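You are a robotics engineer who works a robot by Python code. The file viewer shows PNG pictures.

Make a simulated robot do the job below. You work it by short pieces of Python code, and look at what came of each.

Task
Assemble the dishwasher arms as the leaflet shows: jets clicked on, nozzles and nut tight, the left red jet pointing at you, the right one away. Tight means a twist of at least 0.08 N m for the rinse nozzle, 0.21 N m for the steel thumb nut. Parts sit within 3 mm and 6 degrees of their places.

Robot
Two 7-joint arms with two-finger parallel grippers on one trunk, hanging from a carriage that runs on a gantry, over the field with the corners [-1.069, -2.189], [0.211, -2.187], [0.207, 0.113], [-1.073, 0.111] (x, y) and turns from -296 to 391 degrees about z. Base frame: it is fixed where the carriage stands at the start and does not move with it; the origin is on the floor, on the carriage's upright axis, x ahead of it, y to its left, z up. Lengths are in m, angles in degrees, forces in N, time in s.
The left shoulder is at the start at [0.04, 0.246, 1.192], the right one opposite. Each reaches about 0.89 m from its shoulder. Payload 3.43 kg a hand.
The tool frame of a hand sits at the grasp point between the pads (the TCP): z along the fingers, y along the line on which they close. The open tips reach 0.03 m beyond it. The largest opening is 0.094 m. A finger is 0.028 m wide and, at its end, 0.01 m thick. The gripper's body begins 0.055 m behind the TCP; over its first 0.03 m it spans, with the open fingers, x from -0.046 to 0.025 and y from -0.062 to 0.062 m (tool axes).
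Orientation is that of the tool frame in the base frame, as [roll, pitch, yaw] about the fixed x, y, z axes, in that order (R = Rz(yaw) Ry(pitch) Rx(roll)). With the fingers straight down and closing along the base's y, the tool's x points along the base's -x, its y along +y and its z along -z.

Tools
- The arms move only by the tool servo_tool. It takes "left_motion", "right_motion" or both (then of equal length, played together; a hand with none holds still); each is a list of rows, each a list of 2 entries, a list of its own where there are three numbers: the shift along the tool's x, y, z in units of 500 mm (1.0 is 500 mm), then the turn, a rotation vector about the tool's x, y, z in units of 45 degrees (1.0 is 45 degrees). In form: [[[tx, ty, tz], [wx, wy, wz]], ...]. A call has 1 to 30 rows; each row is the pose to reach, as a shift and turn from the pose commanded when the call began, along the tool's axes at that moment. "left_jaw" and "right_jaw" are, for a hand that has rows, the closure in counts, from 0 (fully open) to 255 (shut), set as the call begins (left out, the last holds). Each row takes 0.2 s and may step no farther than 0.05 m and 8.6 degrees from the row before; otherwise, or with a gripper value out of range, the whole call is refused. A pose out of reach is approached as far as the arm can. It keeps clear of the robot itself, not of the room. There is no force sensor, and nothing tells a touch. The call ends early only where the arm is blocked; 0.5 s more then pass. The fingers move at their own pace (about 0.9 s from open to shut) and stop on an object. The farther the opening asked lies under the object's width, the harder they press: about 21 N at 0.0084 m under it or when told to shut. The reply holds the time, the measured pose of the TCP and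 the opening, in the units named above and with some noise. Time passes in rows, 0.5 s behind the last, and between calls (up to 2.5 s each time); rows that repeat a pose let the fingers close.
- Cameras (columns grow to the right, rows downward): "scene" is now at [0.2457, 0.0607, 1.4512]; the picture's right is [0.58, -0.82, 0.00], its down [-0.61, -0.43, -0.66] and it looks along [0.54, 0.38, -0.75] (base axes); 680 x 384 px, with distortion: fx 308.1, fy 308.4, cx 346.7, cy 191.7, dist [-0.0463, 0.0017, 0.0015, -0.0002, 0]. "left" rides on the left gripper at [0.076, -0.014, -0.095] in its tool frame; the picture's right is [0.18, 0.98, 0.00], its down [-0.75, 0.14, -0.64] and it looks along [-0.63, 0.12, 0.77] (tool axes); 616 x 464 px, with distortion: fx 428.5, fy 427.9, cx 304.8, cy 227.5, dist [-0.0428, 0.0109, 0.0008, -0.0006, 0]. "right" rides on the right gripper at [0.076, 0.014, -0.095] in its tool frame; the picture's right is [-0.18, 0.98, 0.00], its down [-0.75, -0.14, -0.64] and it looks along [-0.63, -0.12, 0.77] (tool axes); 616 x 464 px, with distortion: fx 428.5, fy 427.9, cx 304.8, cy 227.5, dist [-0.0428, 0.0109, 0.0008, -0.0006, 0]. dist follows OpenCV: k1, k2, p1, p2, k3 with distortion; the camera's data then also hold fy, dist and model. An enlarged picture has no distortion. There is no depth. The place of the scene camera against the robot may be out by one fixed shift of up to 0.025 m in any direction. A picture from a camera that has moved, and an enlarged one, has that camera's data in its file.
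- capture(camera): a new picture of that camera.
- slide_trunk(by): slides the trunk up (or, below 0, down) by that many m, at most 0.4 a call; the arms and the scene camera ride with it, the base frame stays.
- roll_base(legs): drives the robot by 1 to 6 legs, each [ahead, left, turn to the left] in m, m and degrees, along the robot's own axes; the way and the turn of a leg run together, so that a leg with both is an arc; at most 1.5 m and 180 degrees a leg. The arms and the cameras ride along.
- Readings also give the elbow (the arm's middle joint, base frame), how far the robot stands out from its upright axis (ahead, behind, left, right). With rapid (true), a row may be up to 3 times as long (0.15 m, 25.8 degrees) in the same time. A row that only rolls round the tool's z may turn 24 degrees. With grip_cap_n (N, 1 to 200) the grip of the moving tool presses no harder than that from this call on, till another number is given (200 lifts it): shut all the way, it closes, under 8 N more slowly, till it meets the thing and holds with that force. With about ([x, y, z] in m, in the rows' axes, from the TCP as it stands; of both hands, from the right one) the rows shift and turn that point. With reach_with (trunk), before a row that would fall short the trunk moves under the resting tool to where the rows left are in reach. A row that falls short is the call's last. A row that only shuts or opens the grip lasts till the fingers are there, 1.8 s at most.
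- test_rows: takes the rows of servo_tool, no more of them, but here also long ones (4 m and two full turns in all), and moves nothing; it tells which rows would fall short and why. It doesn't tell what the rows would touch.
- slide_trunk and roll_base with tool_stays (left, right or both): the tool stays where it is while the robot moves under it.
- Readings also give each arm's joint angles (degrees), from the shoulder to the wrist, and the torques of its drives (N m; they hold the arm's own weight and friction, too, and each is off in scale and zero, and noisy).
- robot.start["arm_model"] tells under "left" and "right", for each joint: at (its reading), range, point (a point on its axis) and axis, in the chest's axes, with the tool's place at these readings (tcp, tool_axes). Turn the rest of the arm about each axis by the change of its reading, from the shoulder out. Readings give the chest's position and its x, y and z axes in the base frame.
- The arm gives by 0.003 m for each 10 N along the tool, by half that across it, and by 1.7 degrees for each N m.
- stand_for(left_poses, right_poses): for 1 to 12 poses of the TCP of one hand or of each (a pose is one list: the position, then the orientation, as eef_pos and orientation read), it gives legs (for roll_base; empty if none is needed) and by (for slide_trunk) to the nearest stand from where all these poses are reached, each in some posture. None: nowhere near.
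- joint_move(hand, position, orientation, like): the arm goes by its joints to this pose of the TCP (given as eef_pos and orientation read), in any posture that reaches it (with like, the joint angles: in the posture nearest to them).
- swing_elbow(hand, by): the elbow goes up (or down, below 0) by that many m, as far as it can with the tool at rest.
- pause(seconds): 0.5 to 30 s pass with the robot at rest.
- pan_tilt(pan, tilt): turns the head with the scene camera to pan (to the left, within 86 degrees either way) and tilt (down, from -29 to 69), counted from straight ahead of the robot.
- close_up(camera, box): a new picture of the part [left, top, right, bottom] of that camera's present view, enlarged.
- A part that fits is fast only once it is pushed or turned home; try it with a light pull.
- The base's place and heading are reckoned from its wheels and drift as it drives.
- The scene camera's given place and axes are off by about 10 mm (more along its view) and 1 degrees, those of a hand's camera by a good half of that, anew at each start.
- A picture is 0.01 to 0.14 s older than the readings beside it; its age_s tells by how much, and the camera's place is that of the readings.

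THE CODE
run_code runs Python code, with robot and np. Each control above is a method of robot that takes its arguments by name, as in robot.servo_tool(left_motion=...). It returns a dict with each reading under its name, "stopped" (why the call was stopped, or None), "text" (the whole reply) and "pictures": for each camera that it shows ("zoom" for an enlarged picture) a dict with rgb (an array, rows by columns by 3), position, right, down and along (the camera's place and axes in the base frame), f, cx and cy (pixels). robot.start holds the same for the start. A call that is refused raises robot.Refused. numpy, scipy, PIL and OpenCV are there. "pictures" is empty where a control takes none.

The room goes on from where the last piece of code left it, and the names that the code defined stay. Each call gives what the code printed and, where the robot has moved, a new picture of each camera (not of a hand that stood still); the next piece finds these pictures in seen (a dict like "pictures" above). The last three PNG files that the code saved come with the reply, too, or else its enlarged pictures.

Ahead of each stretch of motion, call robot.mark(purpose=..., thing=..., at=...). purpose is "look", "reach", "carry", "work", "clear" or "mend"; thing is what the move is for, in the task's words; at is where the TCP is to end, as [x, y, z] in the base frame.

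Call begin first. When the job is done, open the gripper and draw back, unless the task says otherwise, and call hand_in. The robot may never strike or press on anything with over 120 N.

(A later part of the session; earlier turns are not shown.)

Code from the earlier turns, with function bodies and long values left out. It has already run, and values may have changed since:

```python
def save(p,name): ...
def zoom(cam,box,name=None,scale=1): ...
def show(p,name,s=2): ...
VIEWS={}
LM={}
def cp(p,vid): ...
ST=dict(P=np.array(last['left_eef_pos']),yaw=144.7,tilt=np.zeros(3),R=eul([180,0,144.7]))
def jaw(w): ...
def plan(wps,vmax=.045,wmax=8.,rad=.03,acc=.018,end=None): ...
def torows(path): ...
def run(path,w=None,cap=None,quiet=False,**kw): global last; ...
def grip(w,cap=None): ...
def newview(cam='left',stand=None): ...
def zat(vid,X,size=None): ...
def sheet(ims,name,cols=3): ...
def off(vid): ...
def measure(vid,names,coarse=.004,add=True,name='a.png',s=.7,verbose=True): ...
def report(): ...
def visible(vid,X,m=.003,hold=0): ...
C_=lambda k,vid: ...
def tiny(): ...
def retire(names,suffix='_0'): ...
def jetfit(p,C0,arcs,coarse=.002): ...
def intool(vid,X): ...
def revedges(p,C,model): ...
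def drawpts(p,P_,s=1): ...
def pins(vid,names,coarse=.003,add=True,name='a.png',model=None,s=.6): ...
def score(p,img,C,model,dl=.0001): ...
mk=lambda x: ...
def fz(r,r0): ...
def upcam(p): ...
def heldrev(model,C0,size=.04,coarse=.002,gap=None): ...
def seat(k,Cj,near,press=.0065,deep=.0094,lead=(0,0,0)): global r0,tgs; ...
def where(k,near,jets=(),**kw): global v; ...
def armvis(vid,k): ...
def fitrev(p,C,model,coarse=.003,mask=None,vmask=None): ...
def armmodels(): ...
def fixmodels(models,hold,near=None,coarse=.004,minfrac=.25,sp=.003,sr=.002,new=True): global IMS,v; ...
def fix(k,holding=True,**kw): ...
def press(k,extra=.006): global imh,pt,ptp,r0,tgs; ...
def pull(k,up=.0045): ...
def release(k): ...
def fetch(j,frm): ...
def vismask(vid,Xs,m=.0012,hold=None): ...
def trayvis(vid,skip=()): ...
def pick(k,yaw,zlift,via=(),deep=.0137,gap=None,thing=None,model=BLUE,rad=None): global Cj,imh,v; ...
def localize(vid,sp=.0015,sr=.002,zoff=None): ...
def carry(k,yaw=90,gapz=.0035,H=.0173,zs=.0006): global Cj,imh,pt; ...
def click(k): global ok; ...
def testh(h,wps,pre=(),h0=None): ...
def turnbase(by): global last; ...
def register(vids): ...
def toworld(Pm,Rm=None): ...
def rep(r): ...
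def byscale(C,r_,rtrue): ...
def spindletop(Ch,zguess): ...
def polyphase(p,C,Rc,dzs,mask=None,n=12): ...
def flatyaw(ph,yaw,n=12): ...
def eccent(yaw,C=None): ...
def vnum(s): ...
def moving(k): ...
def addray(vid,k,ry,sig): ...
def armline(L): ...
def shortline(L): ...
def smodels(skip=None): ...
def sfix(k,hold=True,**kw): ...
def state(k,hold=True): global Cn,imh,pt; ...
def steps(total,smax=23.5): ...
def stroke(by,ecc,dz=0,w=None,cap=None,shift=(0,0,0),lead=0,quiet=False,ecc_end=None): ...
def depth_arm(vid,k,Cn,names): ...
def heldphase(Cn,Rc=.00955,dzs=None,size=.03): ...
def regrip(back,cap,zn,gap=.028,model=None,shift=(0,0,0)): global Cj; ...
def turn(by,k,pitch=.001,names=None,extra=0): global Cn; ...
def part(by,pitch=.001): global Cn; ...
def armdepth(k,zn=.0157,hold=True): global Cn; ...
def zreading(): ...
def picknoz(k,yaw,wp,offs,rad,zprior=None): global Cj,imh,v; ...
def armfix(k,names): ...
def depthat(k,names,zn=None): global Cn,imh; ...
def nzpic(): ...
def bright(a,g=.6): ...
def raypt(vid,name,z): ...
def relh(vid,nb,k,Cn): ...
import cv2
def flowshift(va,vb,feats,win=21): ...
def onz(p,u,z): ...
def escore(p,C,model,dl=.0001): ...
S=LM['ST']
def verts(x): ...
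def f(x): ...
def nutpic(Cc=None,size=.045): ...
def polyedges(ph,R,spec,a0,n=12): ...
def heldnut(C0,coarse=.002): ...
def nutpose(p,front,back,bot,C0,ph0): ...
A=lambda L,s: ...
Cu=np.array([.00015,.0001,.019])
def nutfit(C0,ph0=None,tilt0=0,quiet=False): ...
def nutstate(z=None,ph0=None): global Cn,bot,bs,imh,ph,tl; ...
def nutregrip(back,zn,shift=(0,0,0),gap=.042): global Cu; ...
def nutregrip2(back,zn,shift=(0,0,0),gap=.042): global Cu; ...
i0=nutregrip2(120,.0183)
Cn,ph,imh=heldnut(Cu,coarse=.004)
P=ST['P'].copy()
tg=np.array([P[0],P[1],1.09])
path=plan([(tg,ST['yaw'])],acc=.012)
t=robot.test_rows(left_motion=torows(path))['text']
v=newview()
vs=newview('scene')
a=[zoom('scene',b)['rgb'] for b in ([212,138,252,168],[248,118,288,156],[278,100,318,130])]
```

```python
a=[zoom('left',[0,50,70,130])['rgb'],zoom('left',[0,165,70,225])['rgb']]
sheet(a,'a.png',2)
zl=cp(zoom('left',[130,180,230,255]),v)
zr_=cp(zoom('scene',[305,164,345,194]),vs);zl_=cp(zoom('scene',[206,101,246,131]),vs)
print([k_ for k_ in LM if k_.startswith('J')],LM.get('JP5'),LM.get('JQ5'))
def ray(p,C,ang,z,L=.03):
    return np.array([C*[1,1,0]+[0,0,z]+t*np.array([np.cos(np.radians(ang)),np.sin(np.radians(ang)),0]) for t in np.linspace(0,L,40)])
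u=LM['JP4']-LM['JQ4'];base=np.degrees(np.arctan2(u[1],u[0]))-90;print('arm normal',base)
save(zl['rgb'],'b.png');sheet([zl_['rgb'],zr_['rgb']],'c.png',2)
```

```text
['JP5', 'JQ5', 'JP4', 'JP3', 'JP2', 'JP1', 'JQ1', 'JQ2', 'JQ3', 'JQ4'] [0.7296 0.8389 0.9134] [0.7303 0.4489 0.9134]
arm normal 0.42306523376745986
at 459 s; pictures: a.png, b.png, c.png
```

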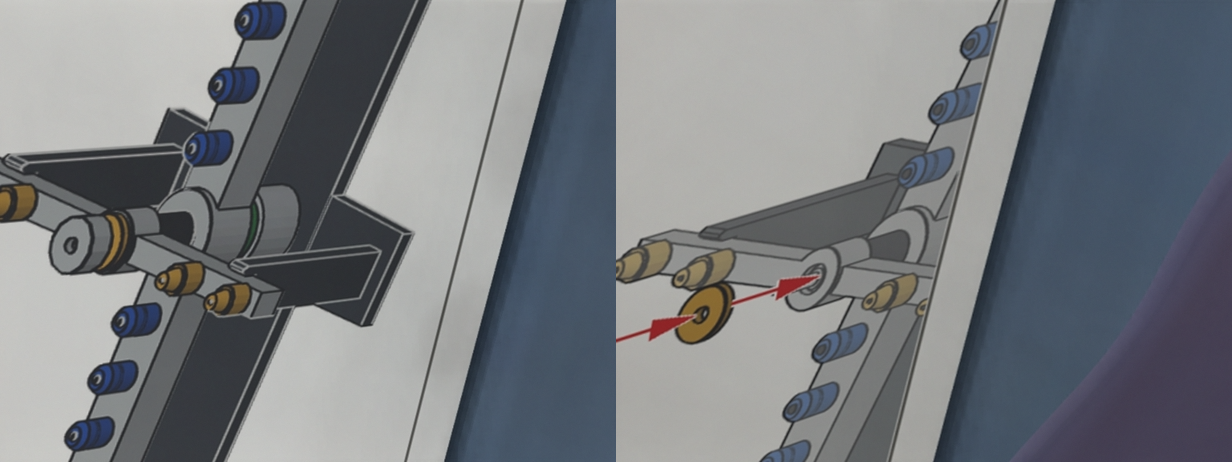

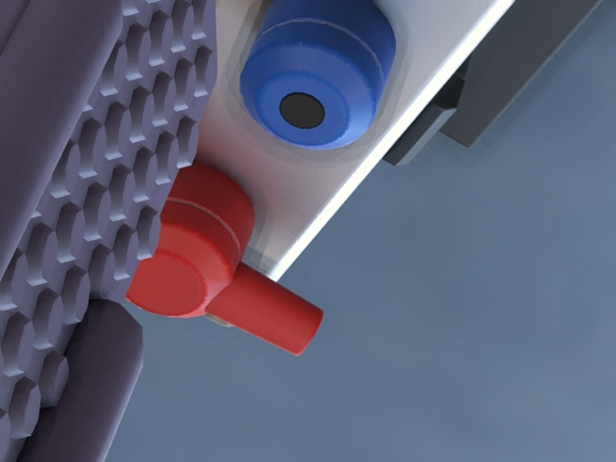

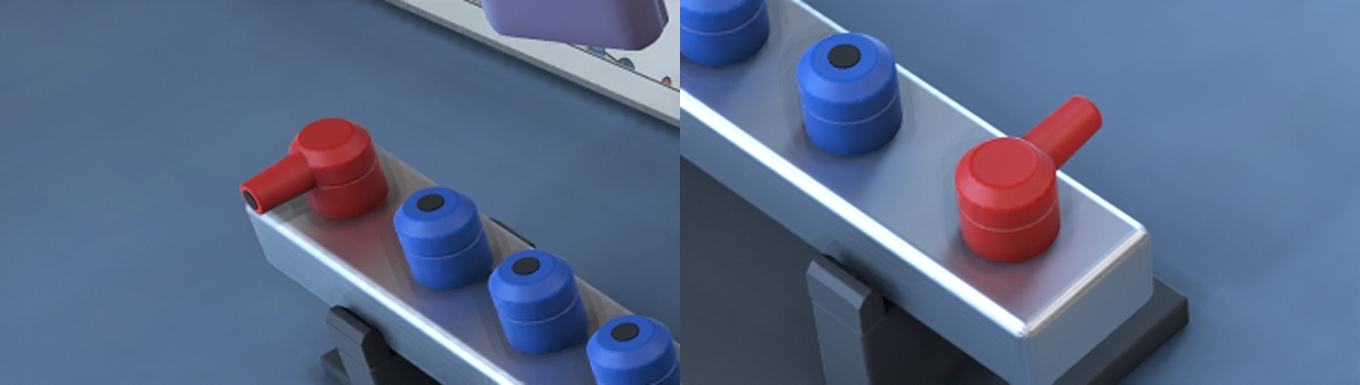

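```python
def ang(p,u0,u1,z=.9092):
    a=onz(p,np.array(u0,float),z);b=onz(p,np.array(u1,float),z);return np.degrees(np.arctan2(*(b-a)[1::-1]))
print('left, hand camera: edges',ang(zl,(241,263),(323,310)),ang(zl,(207,311),(298,355)))
print('left, scene: edges',ang(zl_,(297,153),(243,183)),ang(zl_,(315,186),(259,213)))
print('right, scene: edges',ang(zr_,(1023-680,138),(1076-680,95)),ang(zr_,(1056-680,168),(1102-680,124)))
print('normal of the long arm',base);tiny()
```

```text
left, hand camera: edges 179.01679765920136 -176.08179764005055
left, scene: edges -178.89914251782926 175.39363674523074
right, scene: edges 0.41506980369614654 4.93988217528778
normal of the long arm 0.42306523376745986
at 459 s; pictures: z.png
```

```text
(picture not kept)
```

Request:
hand_in()

```text
Handed in.
```

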